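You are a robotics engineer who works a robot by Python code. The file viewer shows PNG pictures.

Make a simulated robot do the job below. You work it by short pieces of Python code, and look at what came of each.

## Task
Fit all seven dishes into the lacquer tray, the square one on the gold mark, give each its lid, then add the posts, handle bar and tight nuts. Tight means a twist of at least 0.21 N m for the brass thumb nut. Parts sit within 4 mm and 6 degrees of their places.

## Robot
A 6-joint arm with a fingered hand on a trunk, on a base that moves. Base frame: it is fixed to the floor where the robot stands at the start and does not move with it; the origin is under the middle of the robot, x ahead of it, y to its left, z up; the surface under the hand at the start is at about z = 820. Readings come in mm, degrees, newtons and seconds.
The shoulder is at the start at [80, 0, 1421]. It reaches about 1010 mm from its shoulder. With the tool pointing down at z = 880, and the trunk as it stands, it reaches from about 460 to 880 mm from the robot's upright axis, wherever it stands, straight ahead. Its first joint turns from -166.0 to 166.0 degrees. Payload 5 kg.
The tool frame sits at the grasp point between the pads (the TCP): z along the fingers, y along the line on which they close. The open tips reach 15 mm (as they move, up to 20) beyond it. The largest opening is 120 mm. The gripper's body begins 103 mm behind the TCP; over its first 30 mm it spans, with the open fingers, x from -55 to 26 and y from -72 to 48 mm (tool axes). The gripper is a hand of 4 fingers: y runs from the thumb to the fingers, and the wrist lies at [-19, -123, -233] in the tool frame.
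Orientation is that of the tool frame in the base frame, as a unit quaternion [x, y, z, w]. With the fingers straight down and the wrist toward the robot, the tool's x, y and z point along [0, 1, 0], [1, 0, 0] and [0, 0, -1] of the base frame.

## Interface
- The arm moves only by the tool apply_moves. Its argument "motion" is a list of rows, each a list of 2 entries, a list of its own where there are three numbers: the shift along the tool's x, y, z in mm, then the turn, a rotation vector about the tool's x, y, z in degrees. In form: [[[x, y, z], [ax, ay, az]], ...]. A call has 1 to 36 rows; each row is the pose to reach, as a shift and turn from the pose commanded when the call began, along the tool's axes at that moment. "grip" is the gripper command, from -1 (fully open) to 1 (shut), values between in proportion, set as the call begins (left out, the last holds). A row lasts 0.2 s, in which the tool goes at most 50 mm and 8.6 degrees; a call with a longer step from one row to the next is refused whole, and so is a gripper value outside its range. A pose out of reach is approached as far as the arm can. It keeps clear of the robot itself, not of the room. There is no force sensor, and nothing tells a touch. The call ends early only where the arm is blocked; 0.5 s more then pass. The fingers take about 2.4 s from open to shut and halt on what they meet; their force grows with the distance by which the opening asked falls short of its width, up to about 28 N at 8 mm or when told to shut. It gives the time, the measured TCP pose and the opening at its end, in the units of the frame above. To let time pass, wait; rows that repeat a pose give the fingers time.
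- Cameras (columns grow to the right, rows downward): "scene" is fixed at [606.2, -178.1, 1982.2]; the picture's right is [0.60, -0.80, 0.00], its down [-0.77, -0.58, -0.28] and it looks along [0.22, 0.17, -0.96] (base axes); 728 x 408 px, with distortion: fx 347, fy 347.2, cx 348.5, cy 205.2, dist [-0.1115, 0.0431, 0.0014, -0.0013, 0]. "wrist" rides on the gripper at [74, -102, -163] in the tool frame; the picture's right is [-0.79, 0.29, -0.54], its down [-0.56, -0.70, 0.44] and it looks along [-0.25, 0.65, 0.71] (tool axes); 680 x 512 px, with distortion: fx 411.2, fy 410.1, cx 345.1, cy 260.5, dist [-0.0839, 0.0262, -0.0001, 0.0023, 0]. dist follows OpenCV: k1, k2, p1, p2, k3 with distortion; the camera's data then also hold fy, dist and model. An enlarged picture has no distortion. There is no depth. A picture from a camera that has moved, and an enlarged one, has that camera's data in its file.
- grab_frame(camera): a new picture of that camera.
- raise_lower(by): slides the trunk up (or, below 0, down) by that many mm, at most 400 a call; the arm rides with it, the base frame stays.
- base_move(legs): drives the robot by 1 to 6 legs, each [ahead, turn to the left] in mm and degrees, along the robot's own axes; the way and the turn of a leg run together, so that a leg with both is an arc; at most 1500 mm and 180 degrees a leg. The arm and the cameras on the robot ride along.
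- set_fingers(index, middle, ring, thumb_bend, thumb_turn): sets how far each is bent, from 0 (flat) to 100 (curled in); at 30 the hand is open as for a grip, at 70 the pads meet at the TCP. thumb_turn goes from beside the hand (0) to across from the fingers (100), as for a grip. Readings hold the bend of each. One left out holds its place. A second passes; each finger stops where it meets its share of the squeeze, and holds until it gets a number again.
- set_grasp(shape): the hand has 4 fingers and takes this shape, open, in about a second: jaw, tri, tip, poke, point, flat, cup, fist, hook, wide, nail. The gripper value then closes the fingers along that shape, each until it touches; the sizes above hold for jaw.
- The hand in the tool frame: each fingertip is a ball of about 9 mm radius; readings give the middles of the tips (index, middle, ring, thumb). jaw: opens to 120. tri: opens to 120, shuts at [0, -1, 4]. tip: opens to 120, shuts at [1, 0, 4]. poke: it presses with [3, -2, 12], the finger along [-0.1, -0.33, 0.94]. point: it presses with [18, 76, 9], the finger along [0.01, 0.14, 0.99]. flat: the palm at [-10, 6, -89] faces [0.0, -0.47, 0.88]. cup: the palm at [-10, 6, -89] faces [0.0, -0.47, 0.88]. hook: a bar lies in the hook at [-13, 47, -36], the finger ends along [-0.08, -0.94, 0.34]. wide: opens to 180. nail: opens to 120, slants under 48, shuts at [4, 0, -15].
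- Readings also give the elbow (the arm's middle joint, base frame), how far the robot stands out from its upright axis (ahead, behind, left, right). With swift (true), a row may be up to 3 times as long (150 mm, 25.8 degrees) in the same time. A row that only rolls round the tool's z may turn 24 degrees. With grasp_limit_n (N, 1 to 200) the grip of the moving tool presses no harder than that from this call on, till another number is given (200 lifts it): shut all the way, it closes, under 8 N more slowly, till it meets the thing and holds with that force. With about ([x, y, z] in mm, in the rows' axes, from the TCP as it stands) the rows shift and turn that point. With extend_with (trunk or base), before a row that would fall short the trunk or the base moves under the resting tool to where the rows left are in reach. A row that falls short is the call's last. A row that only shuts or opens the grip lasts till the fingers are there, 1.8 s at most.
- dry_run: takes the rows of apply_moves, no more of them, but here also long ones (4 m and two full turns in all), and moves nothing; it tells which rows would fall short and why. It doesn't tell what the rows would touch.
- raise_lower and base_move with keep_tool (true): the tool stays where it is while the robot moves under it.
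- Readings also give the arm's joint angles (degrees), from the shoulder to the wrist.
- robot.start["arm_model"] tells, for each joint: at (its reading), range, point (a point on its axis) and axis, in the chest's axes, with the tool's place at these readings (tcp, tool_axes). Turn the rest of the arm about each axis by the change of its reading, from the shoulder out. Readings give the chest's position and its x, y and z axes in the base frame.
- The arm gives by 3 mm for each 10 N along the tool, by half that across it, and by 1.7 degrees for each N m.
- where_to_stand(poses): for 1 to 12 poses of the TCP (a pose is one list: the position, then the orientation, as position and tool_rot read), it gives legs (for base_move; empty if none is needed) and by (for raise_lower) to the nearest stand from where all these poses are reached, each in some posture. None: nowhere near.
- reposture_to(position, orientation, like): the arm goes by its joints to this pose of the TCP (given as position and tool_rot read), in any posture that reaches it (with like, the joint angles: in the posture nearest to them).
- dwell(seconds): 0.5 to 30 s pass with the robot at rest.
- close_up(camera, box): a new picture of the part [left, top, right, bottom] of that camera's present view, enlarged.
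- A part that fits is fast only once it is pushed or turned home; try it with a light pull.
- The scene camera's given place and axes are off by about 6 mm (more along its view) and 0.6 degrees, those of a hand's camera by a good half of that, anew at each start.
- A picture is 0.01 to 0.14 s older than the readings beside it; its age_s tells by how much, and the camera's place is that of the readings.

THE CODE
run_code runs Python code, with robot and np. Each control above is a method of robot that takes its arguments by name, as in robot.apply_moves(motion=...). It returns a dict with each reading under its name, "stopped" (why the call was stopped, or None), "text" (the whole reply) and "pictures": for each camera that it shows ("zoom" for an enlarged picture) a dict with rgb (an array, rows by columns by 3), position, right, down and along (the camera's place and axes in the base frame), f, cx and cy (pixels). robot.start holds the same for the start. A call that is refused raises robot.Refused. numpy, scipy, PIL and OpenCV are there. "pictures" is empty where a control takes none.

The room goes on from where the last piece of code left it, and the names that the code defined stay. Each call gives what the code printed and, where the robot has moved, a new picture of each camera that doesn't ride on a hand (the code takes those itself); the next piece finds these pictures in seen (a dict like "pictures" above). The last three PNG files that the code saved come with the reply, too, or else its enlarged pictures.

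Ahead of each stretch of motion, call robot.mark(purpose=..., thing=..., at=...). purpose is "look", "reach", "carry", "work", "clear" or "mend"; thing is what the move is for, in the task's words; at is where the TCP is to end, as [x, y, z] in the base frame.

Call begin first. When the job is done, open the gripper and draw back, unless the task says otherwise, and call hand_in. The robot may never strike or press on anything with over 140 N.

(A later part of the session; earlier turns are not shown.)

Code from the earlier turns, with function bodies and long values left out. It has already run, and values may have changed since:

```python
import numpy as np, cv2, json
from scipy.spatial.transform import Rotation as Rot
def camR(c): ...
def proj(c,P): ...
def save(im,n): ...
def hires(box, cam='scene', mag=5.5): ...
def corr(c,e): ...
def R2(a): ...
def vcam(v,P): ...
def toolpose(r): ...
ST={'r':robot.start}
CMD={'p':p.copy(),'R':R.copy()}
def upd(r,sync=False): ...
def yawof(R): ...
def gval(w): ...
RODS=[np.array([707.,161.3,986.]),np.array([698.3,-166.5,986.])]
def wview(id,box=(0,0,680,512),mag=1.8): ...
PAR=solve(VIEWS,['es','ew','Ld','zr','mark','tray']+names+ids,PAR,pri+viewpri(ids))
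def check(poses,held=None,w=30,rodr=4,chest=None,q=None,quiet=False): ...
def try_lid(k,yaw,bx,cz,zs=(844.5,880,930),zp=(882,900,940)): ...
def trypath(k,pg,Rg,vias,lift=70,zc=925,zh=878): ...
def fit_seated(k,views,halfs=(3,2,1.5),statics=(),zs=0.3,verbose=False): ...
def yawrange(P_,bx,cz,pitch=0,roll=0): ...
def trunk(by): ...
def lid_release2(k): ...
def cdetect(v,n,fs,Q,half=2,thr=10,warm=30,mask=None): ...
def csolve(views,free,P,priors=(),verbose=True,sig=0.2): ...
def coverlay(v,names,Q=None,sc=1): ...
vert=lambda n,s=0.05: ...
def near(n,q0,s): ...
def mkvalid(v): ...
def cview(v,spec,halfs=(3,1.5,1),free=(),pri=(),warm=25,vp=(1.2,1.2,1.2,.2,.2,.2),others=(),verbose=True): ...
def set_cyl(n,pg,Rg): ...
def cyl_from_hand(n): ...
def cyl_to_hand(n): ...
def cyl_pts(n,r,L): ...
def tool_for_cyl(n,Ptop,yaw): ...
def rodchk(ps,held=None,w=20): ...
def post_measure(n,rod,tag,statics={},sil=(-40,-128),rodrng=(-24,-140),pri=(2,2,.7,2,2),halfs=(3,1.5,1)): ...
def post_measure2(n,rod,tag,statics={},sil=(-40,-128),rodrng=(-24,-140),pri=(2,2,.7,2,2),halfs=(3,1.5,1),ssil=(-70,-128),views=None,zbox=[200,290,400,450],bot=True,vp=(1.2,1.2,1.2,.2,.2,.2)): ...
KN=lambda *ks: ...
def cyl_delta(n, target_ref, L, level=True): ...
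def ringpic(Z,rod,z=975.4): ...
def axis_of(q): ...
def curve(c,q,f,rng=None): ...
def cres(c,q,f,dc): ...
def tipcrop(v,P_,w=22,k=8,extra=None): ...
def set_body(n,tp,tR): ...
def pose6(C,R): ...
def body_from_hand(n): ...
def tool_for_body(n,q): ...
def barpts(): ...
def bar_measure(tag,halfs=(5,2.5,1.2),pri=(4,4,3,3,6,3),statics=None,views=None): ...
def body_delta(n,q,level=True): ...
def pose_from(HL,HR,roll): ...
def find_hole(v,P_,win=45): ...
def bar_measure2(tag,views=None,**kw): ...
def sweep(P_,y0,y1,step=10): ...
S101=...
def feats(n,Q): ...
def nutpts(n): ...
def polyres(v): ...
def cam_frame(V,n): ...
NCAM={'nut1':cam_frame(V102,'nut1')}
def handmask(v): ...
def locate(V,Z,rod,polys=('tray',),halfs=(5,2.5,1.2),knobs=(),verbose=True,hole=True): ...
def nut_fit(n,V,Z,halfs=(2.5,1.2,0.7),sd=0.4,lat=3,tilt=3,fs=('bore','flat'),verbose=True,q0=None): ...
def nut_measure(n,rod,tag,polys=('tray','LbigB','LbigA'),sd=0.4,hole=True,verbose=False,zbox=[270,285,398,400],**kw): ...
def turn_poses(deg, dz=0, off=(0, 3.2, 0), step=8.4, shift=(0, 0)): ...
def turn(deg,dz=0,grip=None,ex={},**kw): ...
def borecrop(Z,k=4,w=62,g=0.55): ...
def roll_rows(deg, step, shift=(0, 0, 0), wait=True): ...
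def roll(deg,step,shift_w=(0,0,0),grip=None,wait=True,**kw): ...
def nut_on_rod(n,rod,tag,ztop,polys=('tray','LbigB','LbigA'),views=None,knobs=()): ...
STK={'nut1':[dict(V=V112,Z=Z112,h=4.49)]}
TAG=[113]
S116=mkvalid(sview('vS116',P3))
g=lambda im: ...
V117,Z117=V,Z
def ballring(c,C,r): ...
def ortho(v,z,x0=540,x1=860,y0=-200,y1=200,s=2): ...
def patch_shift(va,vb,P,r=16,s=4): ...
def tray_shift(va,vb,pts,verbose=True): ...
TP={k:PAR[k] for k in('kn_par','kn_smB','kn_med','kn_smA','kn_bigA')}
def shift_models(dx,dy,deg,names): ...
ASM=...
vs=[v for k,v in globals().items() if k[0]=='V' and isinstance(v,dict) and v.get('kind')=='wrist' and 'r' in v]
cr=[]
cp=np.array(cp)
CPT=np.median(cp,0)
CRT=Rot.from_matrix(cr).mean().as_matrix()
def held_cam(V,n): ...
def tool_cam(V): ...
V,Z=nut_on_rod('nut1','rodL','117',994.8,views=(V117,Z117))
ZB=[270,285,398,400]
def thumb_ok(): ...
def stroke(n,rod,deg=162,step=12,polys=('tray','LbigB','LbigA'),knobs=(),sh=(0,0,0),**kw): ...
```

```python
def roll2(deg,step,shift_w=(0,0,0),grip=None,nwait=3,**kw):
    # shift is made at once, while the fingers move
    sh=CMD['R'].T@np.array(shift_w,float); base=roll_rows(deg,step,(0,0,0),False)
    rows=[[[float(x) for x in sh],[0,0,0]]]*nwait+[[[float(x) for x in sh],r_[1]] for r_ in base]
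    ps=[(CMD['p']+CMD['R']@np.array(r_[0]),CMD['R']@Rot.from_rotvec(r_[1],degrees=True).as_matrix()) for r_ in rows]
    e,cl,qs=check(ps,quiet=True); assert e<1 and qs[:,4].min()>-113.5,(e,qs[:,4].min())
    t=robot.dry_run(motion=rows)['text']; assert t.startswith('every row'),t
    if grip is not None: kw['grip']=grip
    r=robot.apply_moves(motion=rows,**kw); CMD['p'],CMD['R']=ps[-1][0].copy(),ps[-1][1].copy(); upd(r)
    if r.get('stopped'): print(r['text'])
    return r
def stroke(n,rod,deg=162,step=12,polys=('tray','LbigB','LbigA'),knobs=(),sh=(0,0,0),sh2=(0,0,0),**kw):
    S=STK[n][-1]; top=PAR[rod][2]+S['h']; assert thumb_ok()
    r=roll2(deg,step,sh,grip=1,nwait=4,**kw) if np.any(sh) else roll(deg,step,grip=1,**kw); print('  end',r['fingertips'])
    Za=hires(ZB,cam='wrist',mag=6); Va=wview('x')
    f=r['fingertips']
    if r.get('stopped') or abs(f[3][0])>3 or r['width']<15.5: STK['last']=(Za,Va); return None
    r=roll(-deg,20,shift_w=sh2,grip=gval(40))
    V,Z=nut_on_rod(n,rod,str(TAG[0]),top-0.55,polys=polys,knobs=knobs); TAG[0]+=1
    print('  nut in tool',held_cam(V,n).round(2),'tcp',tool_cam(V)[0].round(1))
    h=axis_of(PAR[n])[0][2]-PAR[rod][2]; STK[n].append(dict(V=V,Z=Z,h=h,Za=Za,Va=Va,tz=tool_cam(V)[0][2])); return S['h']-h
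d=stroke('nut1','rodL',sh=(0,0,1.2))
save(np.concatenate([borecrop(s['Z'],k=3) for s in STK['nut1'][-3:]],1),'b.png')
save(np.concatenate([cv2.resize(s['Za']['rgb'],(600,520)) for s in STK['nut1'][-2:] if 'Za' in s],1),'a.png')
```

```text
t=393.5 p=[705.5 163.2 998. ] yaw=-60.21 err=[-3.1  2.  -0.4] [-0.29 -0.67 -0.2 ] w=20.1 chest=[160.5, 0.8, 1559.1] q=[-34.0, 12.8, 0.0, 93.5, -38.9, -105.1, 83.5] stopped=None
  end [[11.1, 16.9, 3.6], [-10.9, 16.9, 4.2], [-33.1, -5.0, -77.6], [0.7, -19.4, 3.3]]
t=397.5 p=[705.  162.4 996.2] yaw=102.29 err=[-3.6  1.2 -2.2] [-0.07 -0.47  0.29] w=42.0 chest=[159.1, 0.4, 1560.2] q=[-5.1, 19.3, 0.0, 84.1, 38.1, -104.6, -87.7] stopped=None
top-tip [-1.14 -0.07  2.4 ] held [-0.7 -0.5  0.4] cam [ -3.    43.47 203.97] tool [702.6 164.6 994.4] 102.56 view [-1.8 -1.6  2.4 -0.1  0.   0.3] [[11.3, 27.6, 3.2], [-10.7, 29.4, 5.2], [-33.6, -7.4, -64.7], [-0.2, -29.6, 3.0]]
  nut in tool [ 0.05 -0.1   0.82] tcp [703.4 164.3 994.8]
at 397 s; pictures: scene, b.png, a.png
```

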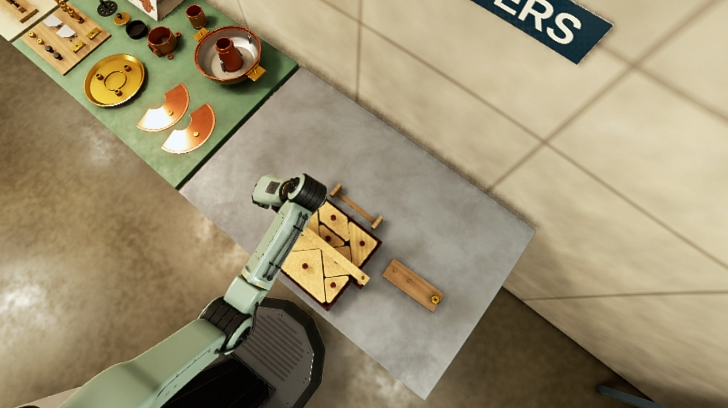

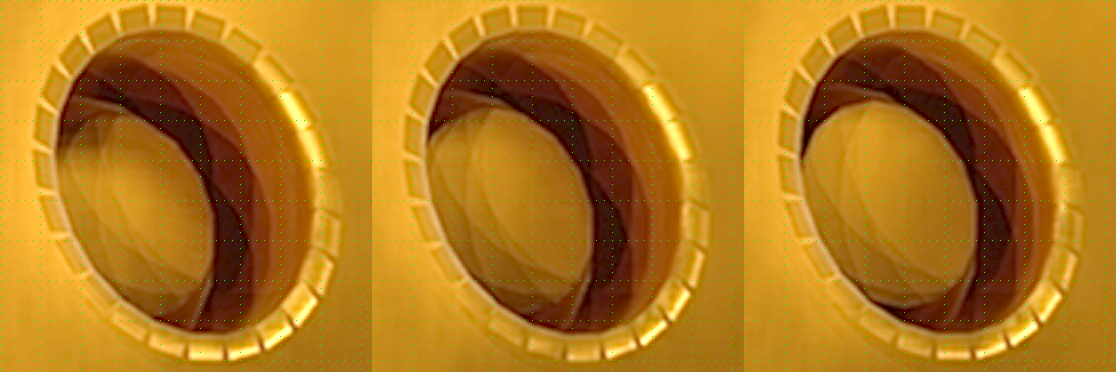

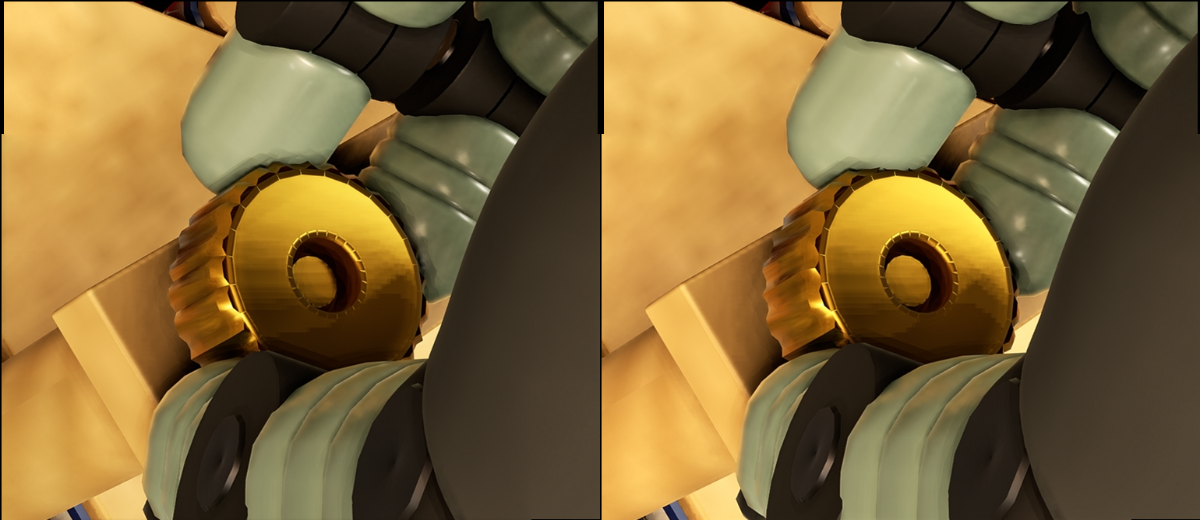

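```python
from scipy.optimize import least_squares
from scipy.ndimage import map_coordinates,gaussian_filter
def tipdepth(Z,h0,r0=2.8,draw=None):
    # depth of the rod's tip under the nut's top, from the bore ellipse and the tip's edge (vertical axis assumed)
    c=vcam(Z,PAR); ob=[o for o in Z['cobs'] if o[1]=='bore'][0][3]
    def back(uv,z):
        d=np.c_[(uv[:,0]-c['cx'])/c['f'],(uv[:,1]-c['cy'])/c['f'],np.ones(len(uv))]@camR(c); return c['position']+d*((z-c['position'][2])/d[:,2])[:,None]
    zt=991.6+h0; B=back(ob,zt)[:,:2]; f=least_squares(lambda x:np.linalg.norm(B-x[:2],axis=1)-x[2],np.r_[B.mean(0),4.3]).x
    g=gaussian_filter(Z['c']['rgb'][...,1].astype(float),0.7); v=c['position'][:2]-f[:2]; a0=np.arctan2(-v[1],-v[0])
    h=h0
    for it in range(3):
        an=a0+np.radians(np.linspace(-50,50,21)); pts=[]
        for a in an:
            t=np.linspace(-0.6,0.6,49); P=np.c_[f[0]+(r0+t)*np.cos(a),f[1]+(r0+t)*np.sin(a),np.full(len(t),zt-h)]; uv=proj(c,P)
            s=map_coordinates(g,uv.T[::-1],order=1); k=np.argmin(np.gradient(s)); pts.append(uv[k])
        pts=np.array(pts); h=least_squares(lambda x:np.linalg.norm(back(pts,zt-x[0])[:,:2]-f[:2],axis=1)-r0,[h],loss='soft_l1',f_scale=.05).x[0]
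    return h
print([ (round(s['h'],2),round(tipdepth(s['Z'],s['h']),2)) for s in STK['nut1']])
```

```text
[(4.49, np.float64(4.57)), (np.float64(3.94), np.float64(4.02)), (np.float64(3.5), np.float64(3.47)), (np.float64(3.16), np.float64(3.07)), (np.float64(3.3), np.float64(2.99)), (np.float64(2.88), np.float64(2.55)), (np.float64(2.4), np.float64(1.94))]
at 397 s; pictures: none, as the robot has not moved
```

```python
STK['nut1'][-1]['h']=2.0
d=stroke('nut1','rodL')
S=STK['nut1'][-1]; print(tipdepth(S['Z'],1.45))
save(np.concatenate([borecrop(s['Z'],k=3) for s in STK['nut1'][-3:]],1),'b.png')
save(np.concatenate([cv2.resize(s['Za']['rgb'],(600,520)) for s in STK['nut1'][-2:] if 'Za' in s],1),'a.png')
```

```text
t=401.8 p=[704.5 163.8 996.8] yaw=-59.98 err=[-4.1  2.6 -1.6] [-0.18 -0.64  0.02] w=19.3 chest=[160.3, 1.7, 1560.4] q=[-33.9, 12.7, 0.0, 93.5, -38.7, -105.0, 83.2] stopped=None
  end [[11.4, 17.2, 3.4], [-11.6, 17.2, 4.5], [-33.4, -4.9, -77.9], [0.4, -19.6, 2.9]]
t=405.8 p=[706.  162.1 997.6] yaw=102.29 err=[-2.6  0.9 -0.8] [ 0.37 -0.19  0.29] w=39.7 chest=[160.6, 0.4, 1559.7] q=[-4.9, 19.5, 0.0, 83.8, 38.4, -104.8, -87.7] stopped=None
top-tip [-0.28 -0.04  1.35] held [ 0.1 -0.5  2.5] cam [ -3.3   44.57 205.72] tool [704.3 164.8 995.5] 102.65 view [-1.4 -1.2  3.  -0.2  0.   0.4] [[12.3, 28.6, 4.3], [-12.2, 29.7, 4.9], [-33.3, -9.2, -65.9], [-0.5, -31.0, 3.7]]
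  nut in tool [-0.77  0.19  2.72] tcp [703.6 163.9 995.7]
1.5362897699053928
at 406 s; pictures: scene, b.png, a.png
```

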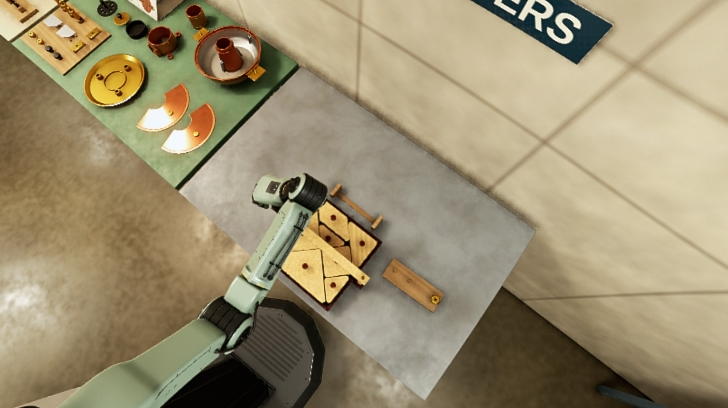

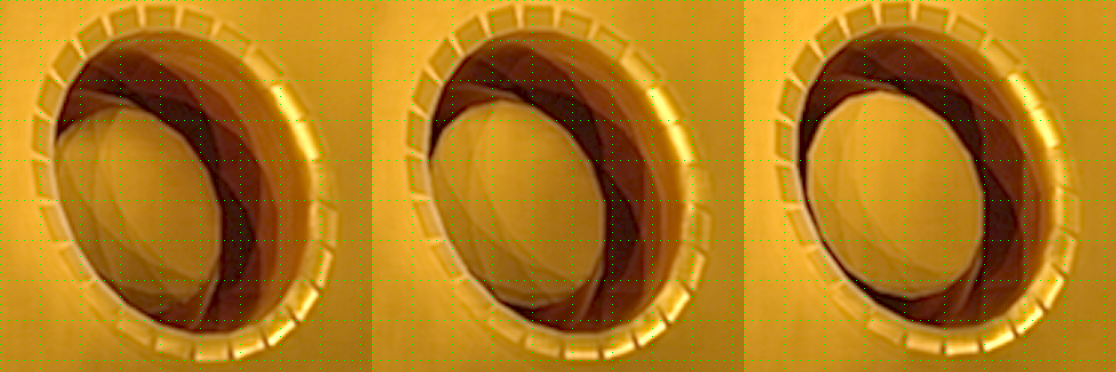

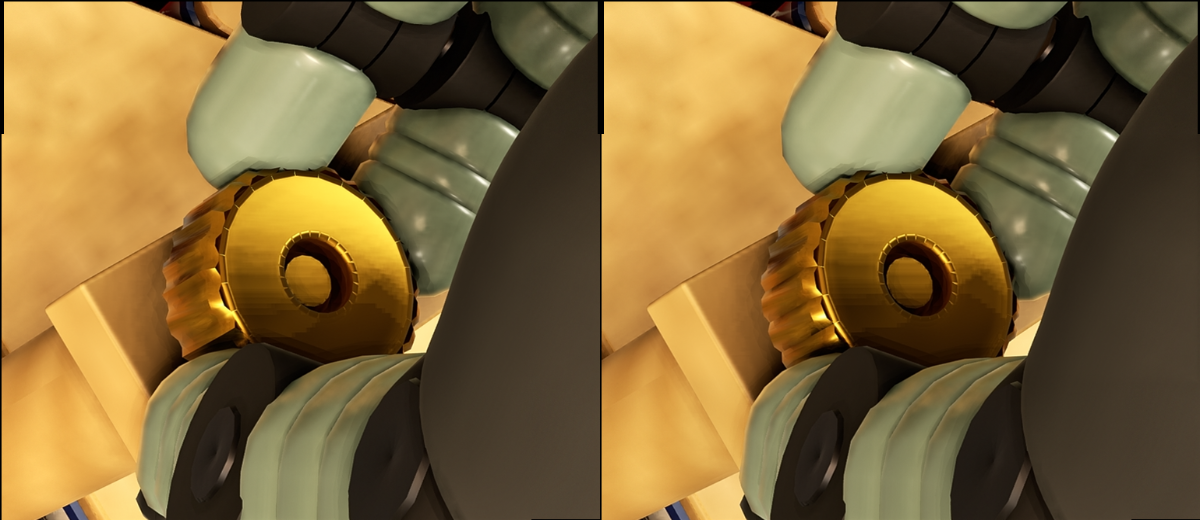

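```python
SEG=[]
def snap():
    Z=hires(ZB,cam='wrist',mag=6); V=wview('x'); SEG.append(dict(Z=Z,V=V,r=ST['r'],yaw=yawof(CMD['R']))); f=np.array(ST['r']['fingertips']); print('   tips',f[[0,1,3]].tolist(),'w',ST['r']['width'])
def showseg(k=3):
    save(np.concatenate([cv2.resize(s['Z']['rgb'][120:600,150:630],(500,500)) for s in SEG[-k:]],1),'a.png')
def loaded():
    f=ST['r']['fingertips']; return f[3][0]<-2 or (f[0][0]+f[1][0])/2>1.8 or ST['r']['width']<15.5
assert thumb_ok()
roll2(54,12,(0,0,-1.0),grip=1,nwait=4); snap()
if not loaded(): roll(54,12,wait=False); snap()
if not loaded(): roll(54,12,wait=False); snap()
showseg()
```

```text
t=408.9 p=[703.7 162.7 996.2] yaw=47.91 err=[-4.9  1.5 -1.2] [-0.11  0.04 -0.09] w=18.4 chest=[159.7, -1.2, 1560.1] q=[-8.4, 4.0, 0.0, 104.8, 22.8, -79.5, -37.7] stopped=None
   tips [[11.1, 17.1, 5.8], [-11.2, 19.5, 5.1], [-0.7, -19.9, 2.6]] w 18.4
t=410.5 p=[706.7 163.6 996.6] yaw=-5.92 err=[-1.9  2.4 -0.8] [ 0.22 -0.42  0.09] w=17.9 chest=[160.1, 1.3, 1561.2] q=[-24.7, 0.2, 0.0, 109.1, -18.5, -76.6, 29.9] stopped=None
   tips [[11.7, 16.1, 4.6], [-11.7, 17.9, 4.8], [1.4, -20.2, 3.5]] w 17.9
t=412.0 p=[707.5 164.5 996.9] yaw=-59.98 err=[-1.1  3.3 -0.5] [ 0.15 -0.55  0.02] w=17.3 chest=[160.2, 1.6, 1560.0] q=[-33.9, 12.7, 0.0, 93.5, -38.6, -104.7, 83.5] stopped=None
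   tips [[10.6, 15.7, 5.5], [-11.7, 17.9, 4.8], [-0.8, -19.9, 3.2]] w 17.3
at 412 s; pictures: scene, a.png
```

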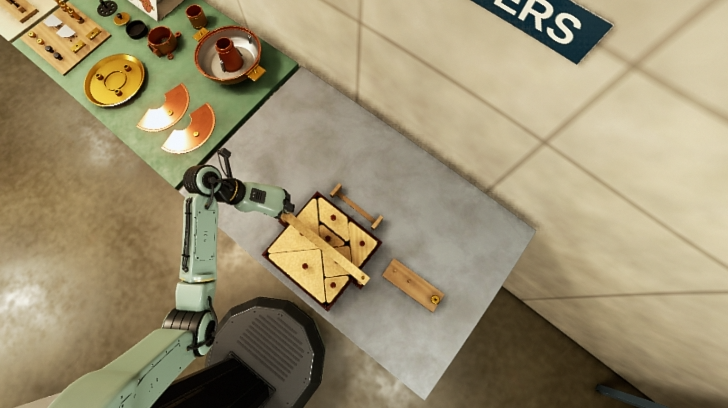

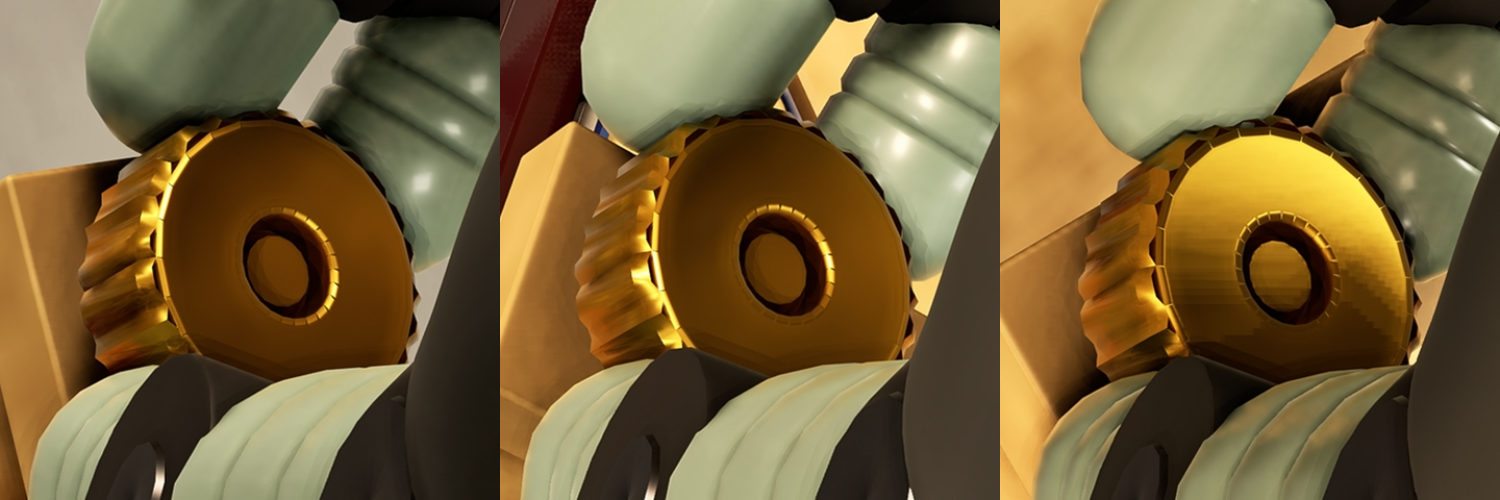

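```python
r=roll(-110,20,shift_w=(0,0,-1.0),grip=gval(40)); print(r['fingertips'])
V,Z=nut_on_rod('nut1','rodL',str(TAG[0]),992.5); TAG[0]+=1
print('  nut in tool',held_cam(V,'nut1').round(2),'tcp',tool_cam(V)[0].round(1),'depth',tipdepth(Z,0.95))
STK['nut1'].append(dict(V=V,Z=Z,h=0.95))
save(coverlay(Z,['nut1','bar'],sc=1.2),'b.png'); save(V['c']['rgb'],'a.png')
```

```text
t=415.4 p=[704.4 162.2 994.1] yaw=50.12 err=[-4.2  1.  -2.3] [-0.05 -0.47  0.12] w=38.9 chest=[158.8, -0.4, 1560.5] q=[-7.8, 4.1, 0.0, 104.4, 24.1, -79.8, -40.5] stopped=None
[[11.8, 28.7, 4.7], [-11.1, 29.1, 4.5], [-33.2, -7.6, -65.3], [0.3, -30.2, 4.0]]
top-tip [-1.16  0.89  0.9 ] held [-0.1  1.   0.3] cam [ -2.61  42.29 204.98] tool [702.7 164.4 992.8] 50.41 view [-2.5 -1.1  0.6 -0.1  0.1  0.3] [[11.8, 28.7, 4.7], [-11.1, 29.1, 4.5], [-33.2, -7.6, -65.3], [0.3, -30.2, 4.0]]
  nut in tool [0.14 1.5  0.8 ] tcp [702.6 163.9 993.3] depth 0.9258645053161106
at 415 s; pictures: scene, b.png, a.png
```

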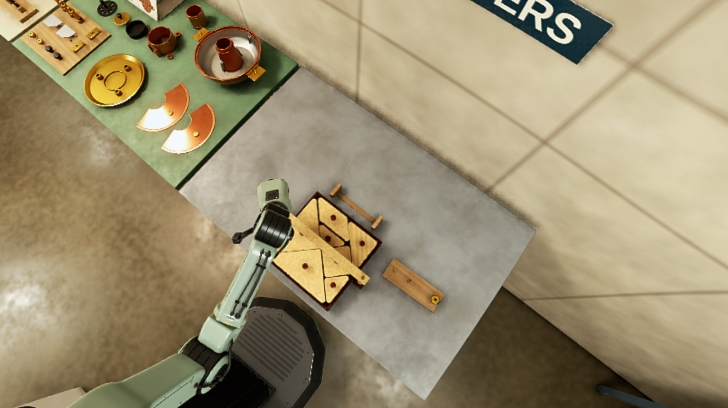

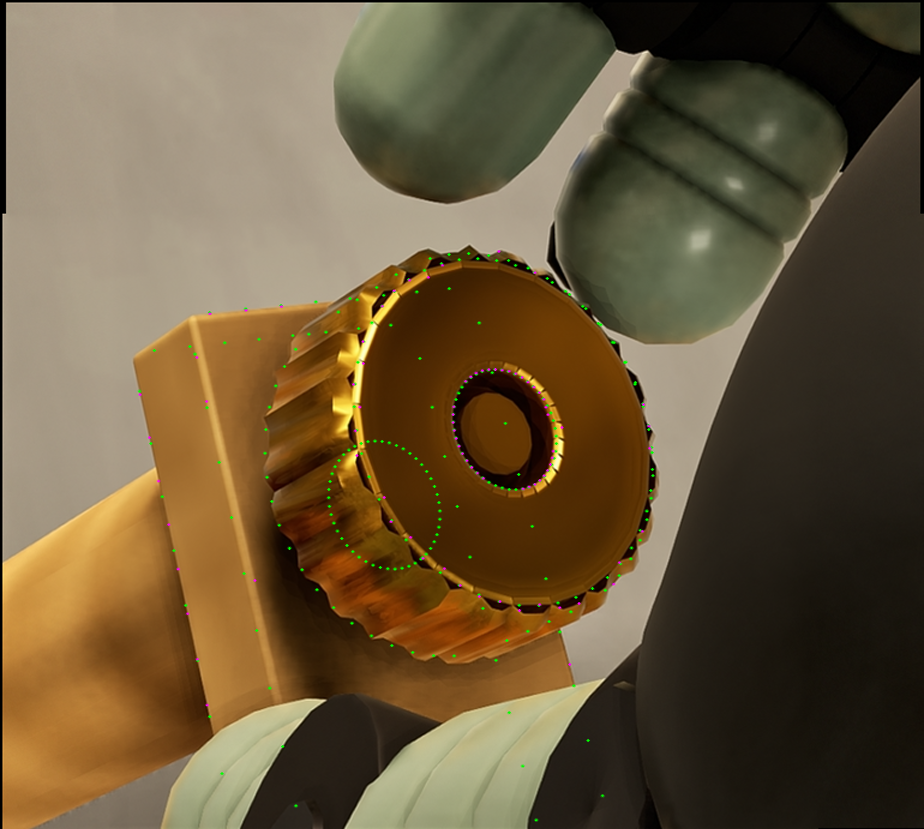

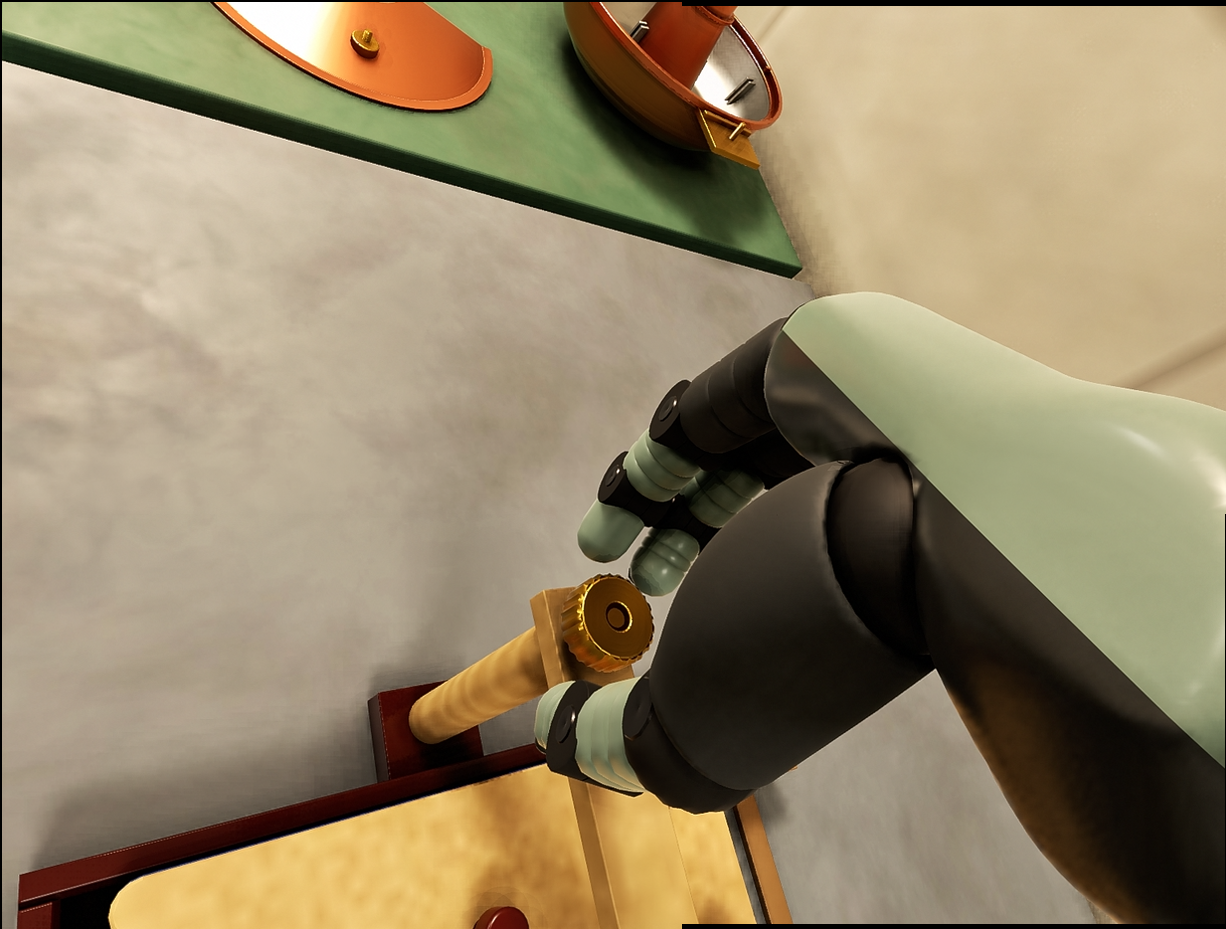

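```python
def knurl(S,n='nut1',rod='rodL',h=0.9):
    V=S['V']; Z=S['Z']; V['id']='vtmp'; Z=mkvalid(dict(id='vtmp',kind='wrist',c=Z,r=S['r'])); PAR['vtmp']=np.zeros(6); mkvalid(V)
    keep=PAR[n].copy(); c=vcam(V,PAR); X0=S.get('X0',XG); C=c['position']+camR(c).T@X0; NCAM.setdefault(n,NCAM['nut1'])
    C,R=nut_fit(n,V,Z,sd=0.5,tilt=0.2,verbose=False,q0=np.r_[C,0,0]); X=cam_frame(V,n)[0]; Rt=camR(c).T@CRT.T; PAR[n]=keep
    an=np.arange(0,360,0.5); rs=np.arange(10.5,14,0.1); g=Z['c']['rgb'].astype(np.float32); cz=vcam(Z,PAR)
    d=np.cos(np.radians(an))[:,None]*Rt[:,0]+np.sin(np.radians(an))[:,None]*Rt[:,1]; d[:,2]=0
    P=C+rs[:,None,None]*d[None]-np.array([0,0,1.])*np.clip(rs-11.2,0,0.8)[:,None,None]
    uv=proj(cz,P.reshape(-1,3)).astype(np.float32).reshape(len(rs),len(an),2); im=cv2.remap(g,uv[...,0],uv[...,1],cv2.INTER_LINEAR)
    S['held']=CPT+CRT@X; S['ring']=im; return im
XG=np.array([-2.6,43.,205.])
def showrings(Ss):
    ims=[]
    for S in Ss:
        im=S['ring'] if 'ring' in S else knurl(S); im=np.roll(im,160,1)[:,:460]; im=255*(im/np.maximum(cv2.GaussianBlur(im.max(2),(0,0),25)*1.8,20)[...,None]).clip(0,1)**0.8
        ims.append(cv2.resize(im.astype(np.uint8),None,fx=3,fy=4)); print(round(S['yaw']),S['held'].round(1))
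    im=np.concatenate(ims); im[:,::90]=(0,255,0); save(im,'b.png')
robot.mark(purpose='work',thing='brass thumb nut',at=[703.5,164.3,993.5])
assert thumb_ok()
roll(35,12,grip=1,grasp_limit_n=200); snap()
showrings(SEG); showseg(2)
```

```text
t=418.0 p=[704.1 162.5 994.3] yaw=14.95 err=[-4.5  1.3 -2.1] [ 0.04 -0.32 -0.05] w=21.0 chest=[158.5, -0.1, 1560.5] q=[-17.6, -0.8, 0.0, 109.9, -1.7, -71.8, 2.6] stopped=None
   tips [[10.9, 17.8, 4.2], [-12.1, 18.2, 4.1], [1.2, -19.1, 3.5]] w 21.0
48 [-1.1  0.6  1.3]
-6 [-0.6  0.5  1.2]
-60 [-0.8  0.1  1. ]
15 [-0.   2.1  1.1]
at 418 s; pictures: scene, b.png, a.png
```

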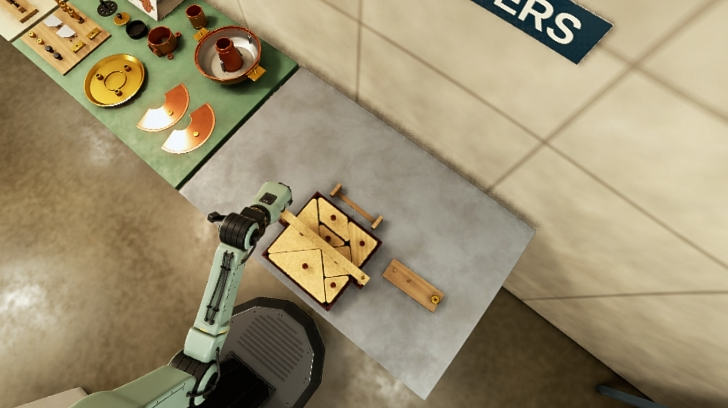

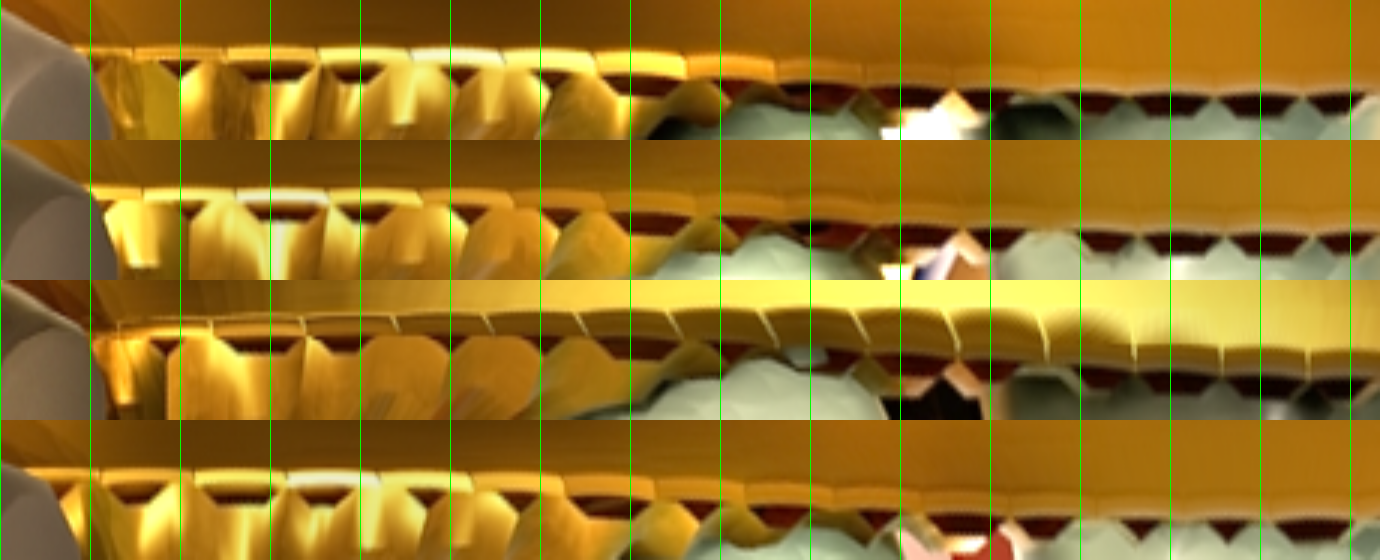

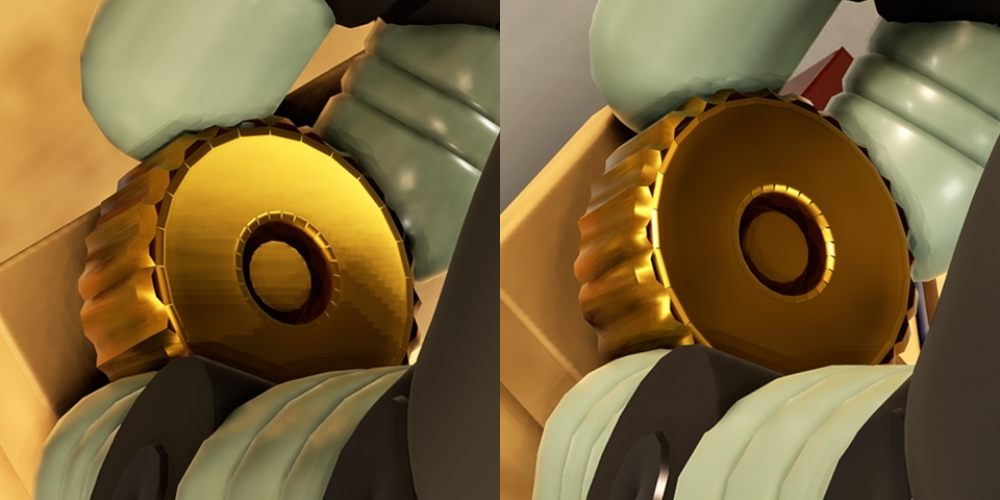

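```python
roll(37,12,wait=False); snap()
if not loaded(): roll(38,12,wait=False); snap()
showrings(SEG[3:]); showseg(3)
```

```text
t=419.4 p=[705.  163.6 994.4] yaw=-22.02 err=[-3.6  2.4 -2. ] [-0.06 -0.32 -0.02] w=19.8 chest=[160.2, 1.0, 1559.7] q=[-29.1, 2.5, 0.0, 106.1, -28.3, -83.7, 48.0] stopped=None
   tips [[11.7, 16.7, 3.4], [-12.0, 17.1, 4.0], [0.0, -18.7, 2.7]] w 19.8
t=420.9 p=[705.3 163.8 995.3] yaw=-59.73 err=[-3.3  2.6 -1.1] [ 0.26 -0.52  0.27] w=19.3 chest=[160.3, 0.6, 1559.7] q=[-33.9, 12.6, 0.0, 93.4, -38.5, -104.5, 83.5] stopped=None
   tips [[11.7, 16.7, 3.4], [-11.8, 17.5, 4.0], [0.0, -19.8, 3.0]] w 19.3
15 [-0.   2.1  1.1]
-22 [0.2 1.7 1.1]
-60 [-1.1  0.8  1.2]
at 421 s; pictures: scene, b.png, a.png
```

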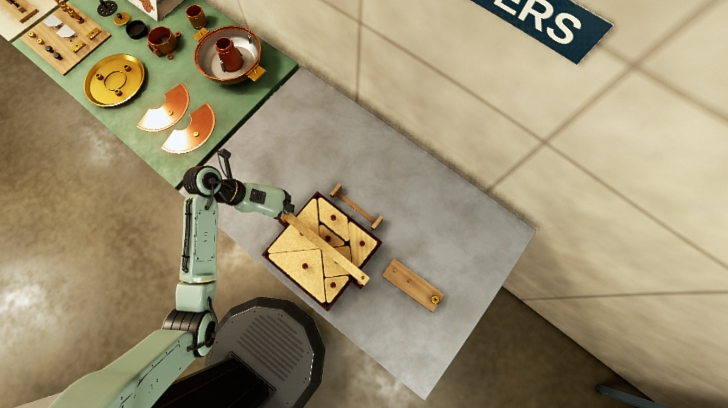

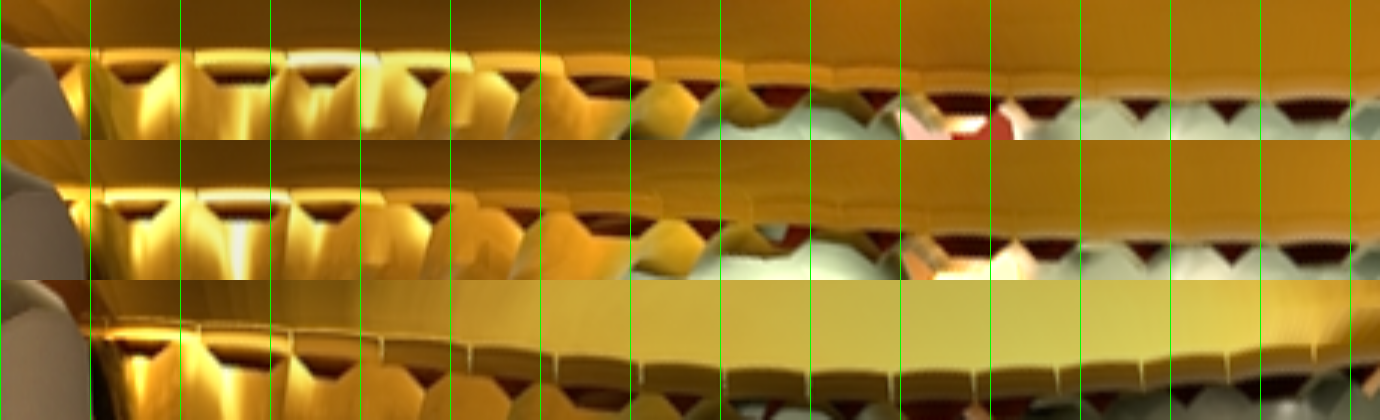

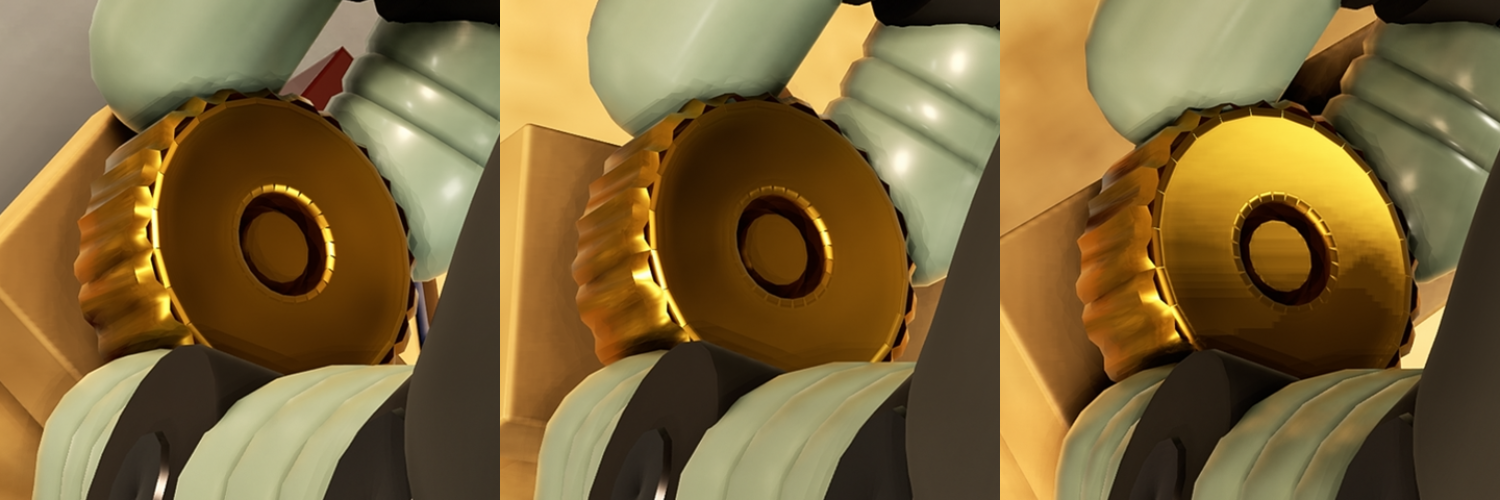

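```python
def tight_stroke(n,rod,h0,back=110,segs=(36,37,37),sh=(0,0,0),polys=('tray','LbigB','LbigA'),knobs=()):
    r=roll(-back,20,shift_w=sh,grip=gval(40)); print(r['fingertips'])
    V,Z=nut_on_rod(n,rod,str(TAG[0]),PAR[rod][2]+h0,polys=polys,knobs=knobs); TAG[0]+=1; h=tipdepth(Z,h0)
    print('  nut in tool',held_cam(V,n).round(2),'tcp',tool_cam(V)[0].round(1),'depth',round(h,2)); STK[n].append(dict(V=V,Z=Z,h=h))
    assert thumb_ok() and np.linalg.norm(held_cam(V,n)[:2]-[0,0.7])<2.2
    k0=len(SEG)
    for i,d in enumerate(segs):
        roll(d,12,grip=1 if i==0 else None,wait=i==0); snap()
        if loaded() or ST['r'].get('stopped'): break
    showrings(SEG[k0:]); showseg(len(SEG)-k0)
tight_stroke('nut1','rodL',0.55)
```

```text
t=424.2 p=[704.9 160.8 995.9] yaw=50.48 err=[-3.7 -0.4 -0.5] [ 0.03 -0.25  0.48] w=42.2 chest=[160.2, 0.1, 1559.1] q=[-7.7, 4.4, 0.0, 104.2, 24.5, -80.2, -40.8] stopped=None
[[11.5, 29.4, 4.4], [-10.5, 29.4, 4.0], [-33.3, -9.5, -66.3], [-1.1, -29.8, 3.7]]
top-tip [4.25 0.85 0.9 ] held [-1.   4.   4.5] cam [ -3.27  43.9  208.47] tool [705.5 162.6 996.9] 50.71 view [ 0.8 -1.5  0.1 -0.2  0.1  0.1] [[11.5, 29.4, 4.4], [-10.5, 29.4, 4.0], [-33.3, -9.5, -66.3], [-1.1, -29.8, 3.7]]
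  nut in tool [-1.12  2.46  4.37] tcp [706.4 163.9 996.9] depth 0.51
t=426.5 p=[703.1 162.3 994.4] yaw=14.06 err=[-5.5  1.1 -2. ] [ 0.06 -0.48  0.06] w=20.8 chest=[159.3, 1.2, 1559.8] q=[-17.9, -0.9, 0.0, 110.1, -2.6, -71.8, 3.9] stopped=None
   tips [[12.6, 18.1, 4.2], [-10.7, 18.4, 4.3], [-3.0, -17.9, 2.2]] w 20.8
14 [0.6 1.8 1.2]
at 426 s; pictures: scene, b.png, a.png
```

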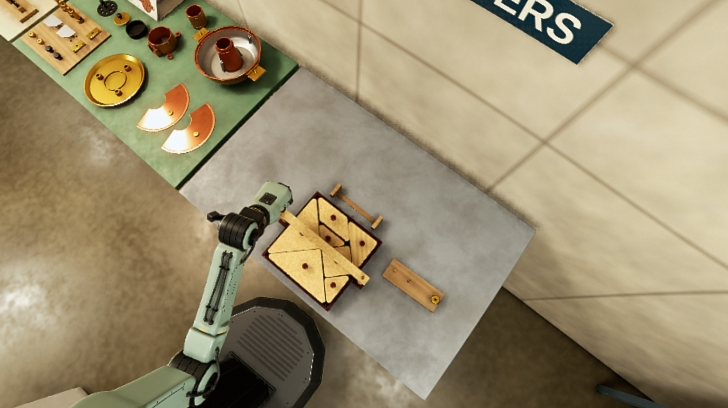

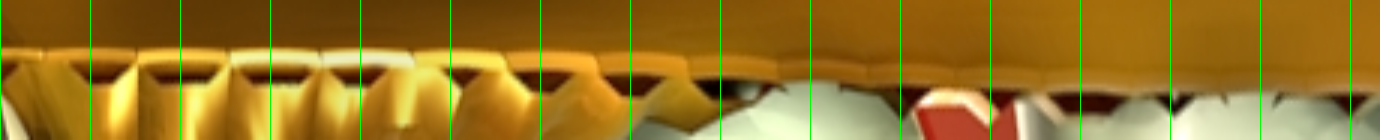

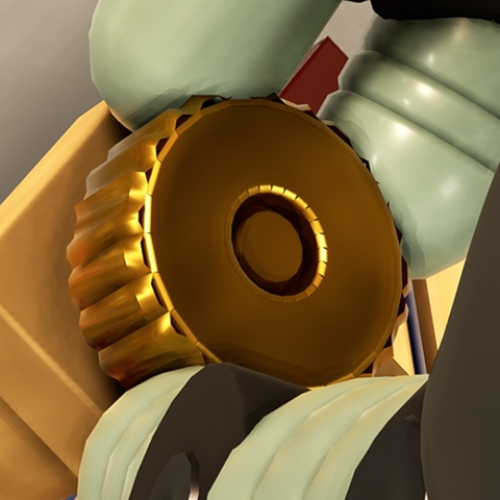

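```python
S0_=STK['nut1'][-1]; Sopen=dict(V=dict(S0_['V']),Z=S0_['Z']['c'],r=S0_['V']['r'],yaw=50)
showrings([Sopen,SEG[-1]])
def relpose(Va,Vb,verbose=True):
    # camera motion between two wrist views from features off the hand, on a rough plane model (table / lids)
    ca=corr(Va['c'],PAR['ew']); cb=corr(Vb['c'],PAR['ew'])
    ga=cv2.cvtColor(ca['rgb'],cv2.COLOR_RGB2GRAY); gb=cv2.cvtColor(cb['rgb'],cv2.COLOR_RGB2GRAY)
    H,Wd=ga.shape; m=np.zeros_like(ga); m[15:-15,15:-15]=255
    cv2.fillPoly(m,[np.array([[500,929],[500,540],[640,360],[790,270],[900,270],[Wd,370],[Wd,929]],np.int32)],0)
    p0=cv2.goodFeaturesToTrack(ga,600,0.003,10,mask=m,blockSize=9)
    gb=cv2.resize(gb,(Wd,H)) if gb.shape!=ga.shape else gb
    p1,st,er=cv2.calcOpticalFlowPyrLK(ga,gb,p0,None,winSize=(25,25),maxLevel=3); pb,st2,_=cv2.calcOpticalFlowPyrLK(gb,ga,p1,None,winSize=(25,25),maxLevel=3)
    ok=(st[:,0]==1)&(np.linalg.norm(pb-p0,axis=2)[:,0]<0.2); p0=p0[ok,0]; p1=p1[ok,0]
    d=np.c_[(p0[:,0]-ca['cx'])/ca['f'],(p0[:,1]-ca['cy'])/ca['f'],np.ones(len(p0))]@camR(ca)
    t=np.clip((830-ca['position'][2])/np.minimum(d[:,2],-0.05),0,1500); X=ca['position']+d*t[:,None]
    def res(x):
        c=dict(cb); R=camR(ca)@Rot.from_rotvec(np.radians(x[3:])).as_matrix().T; c['right'],c['down'],c['along']=R
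        tc=ca['position']-camR(ca).T@CRT.T@CPT; c['position']=tc+x[:3]+R.T@CRT.T@CPT
        return (proj(c,X)-p1).ravel()
    s=least_squares(res,np.zeros(6),loss='soft_l1',f_scale=0.3)
    if verbose: print(len(p0),'dTCP',s.x[:3].round(2),'drot',s.x[3:].round(3),'res',np.median(abs(s.fun)).round(2))
    return s.x
relpose(SEG[3]['V'],SEG[-1]['V']); relpose(SEG[2]['V'],SEG[5]['V']); relpose(STK['nut1'][-4]['Va'],SEG[2]['V'])
save(np.concatenate([cv2.resize(SEG[k]['V']['c']['rgb'],None,fx=.6,fy=.6) for k in (3,-1)],1),'a.png')
```

```text
50 [0.2 0.6 1.3]
14 [0.6 1.8 1.2]
78 dTCP [ 0.37 -0.91  0.18] drot [ 0.119 -0.026 -0.878] res 0.36
212 dTCP [-1.59 -0.1  -1.75] drot [ 0.117 -0.005 -0.026] res 0.18
246 dTCP [ 2.16  0.66 -1.14] drot [0.195 0.1   0.301] res 0.22
at 426 s; pictures: b.png, a.png
```

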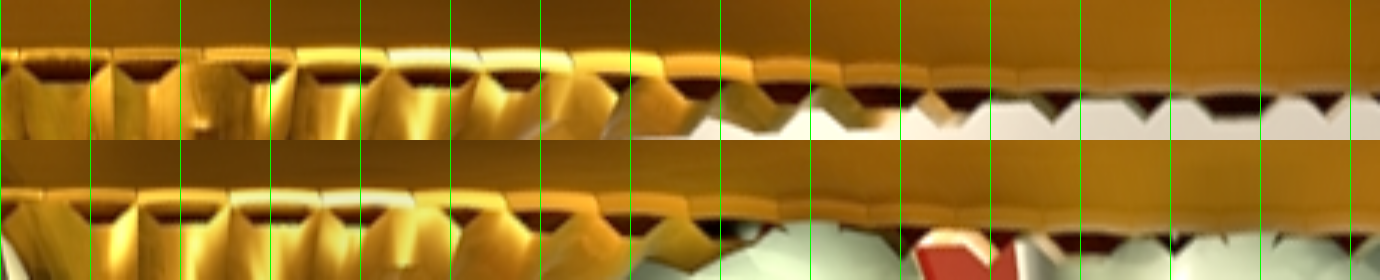

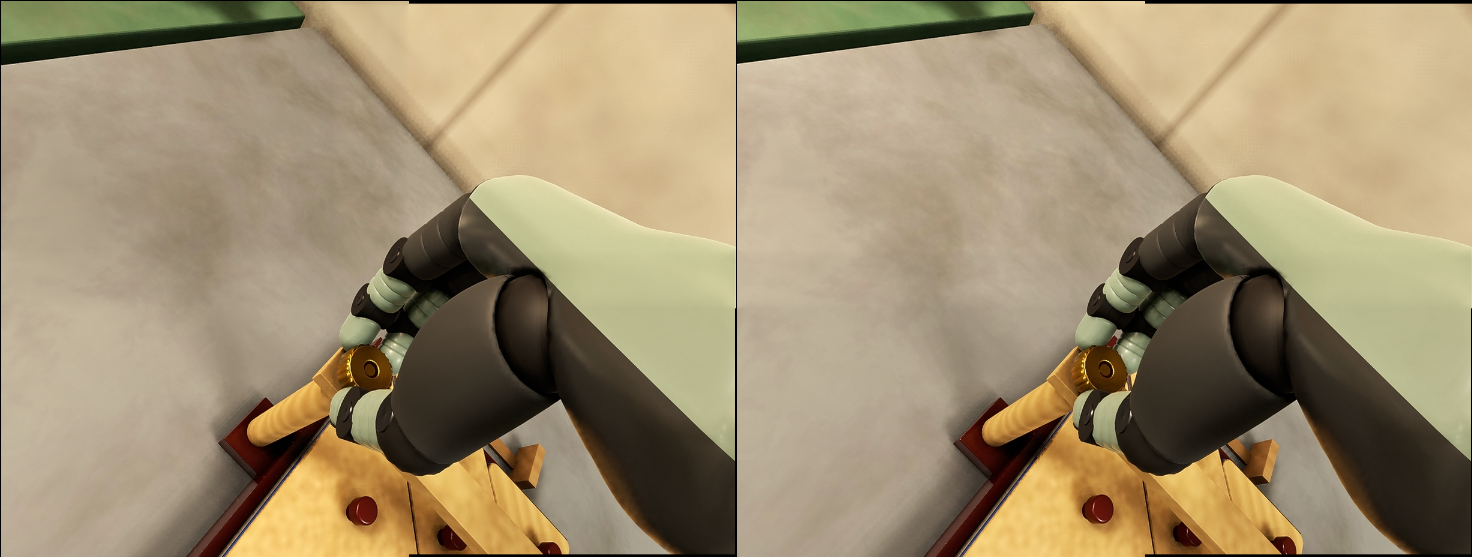

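```python
roll(14,7,wait=False); snap()
showrings([Sopen]+SEG[-2:]); showseg(2)
```

```text
t=427.6 p=[703.8 162.3 994.7] yaw=0.32 err=[-4.8  1.1 -1.7] [-0.08 -0.24  0.32] w=18.8 chest=[159.3, 1.4, 1559.8] q=[-22.6, -0.5, 0.0, 109.6, -13.9, -74.5, 21.9] stopped=None
   tips [[11.9, 17.0, 4.0], [-12.6, 17.4, 3.7], [-3.0, -17.9, 2.2]] w 18.8
50 [0.2 0.6 1.3]
14 [0.6 1.8 1.2]
0 [0.6 1.3 1. ]
at 428 s; pictures: scene, b.png, a.png
```

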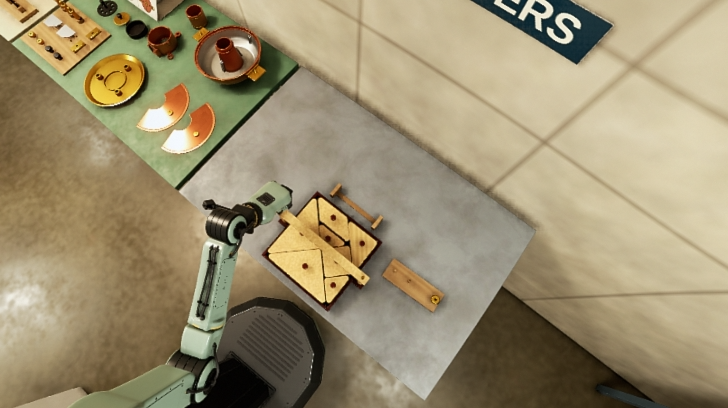

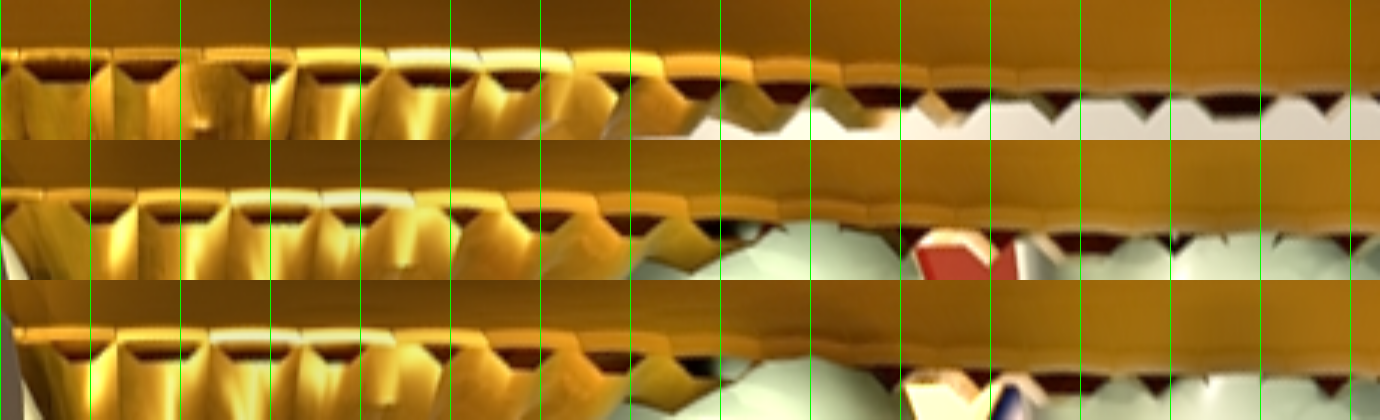

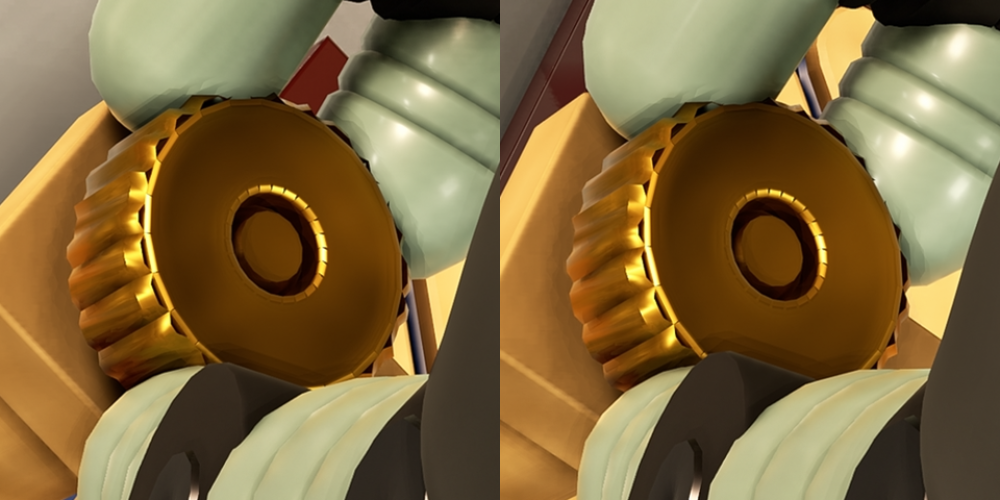

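```python
roll(18,7,wait=False); snap()
showrings([Sopen]+SEG[-3:]); showseg(3)
```

```text
t=428.8 p=[704.2 162.8 995.9] yaw=-17.73 err=[-4.4  1.6 -0.5] [ 0.08 -0.51  0.27] w=18.9 chest=[159.2, 1.3, 1559.8] q=[-28.2, 1.7, 0.0, 107.1, -26.2, -81.4, 43.6] stopped=None
   tips [[11.9, 17.0, 4.0], [-12.5, 18.4, 4.4], [-1.6, -18.2, 2.1]] w 18.9
50 [0.2 0.6 1.3]
14 [0.6 1.8 1.2]
0 [0.6 1.3 1. ]
-18 [0.1 1.7 1.2]
at 429 s; pictures: scene, b.png, a.png
```

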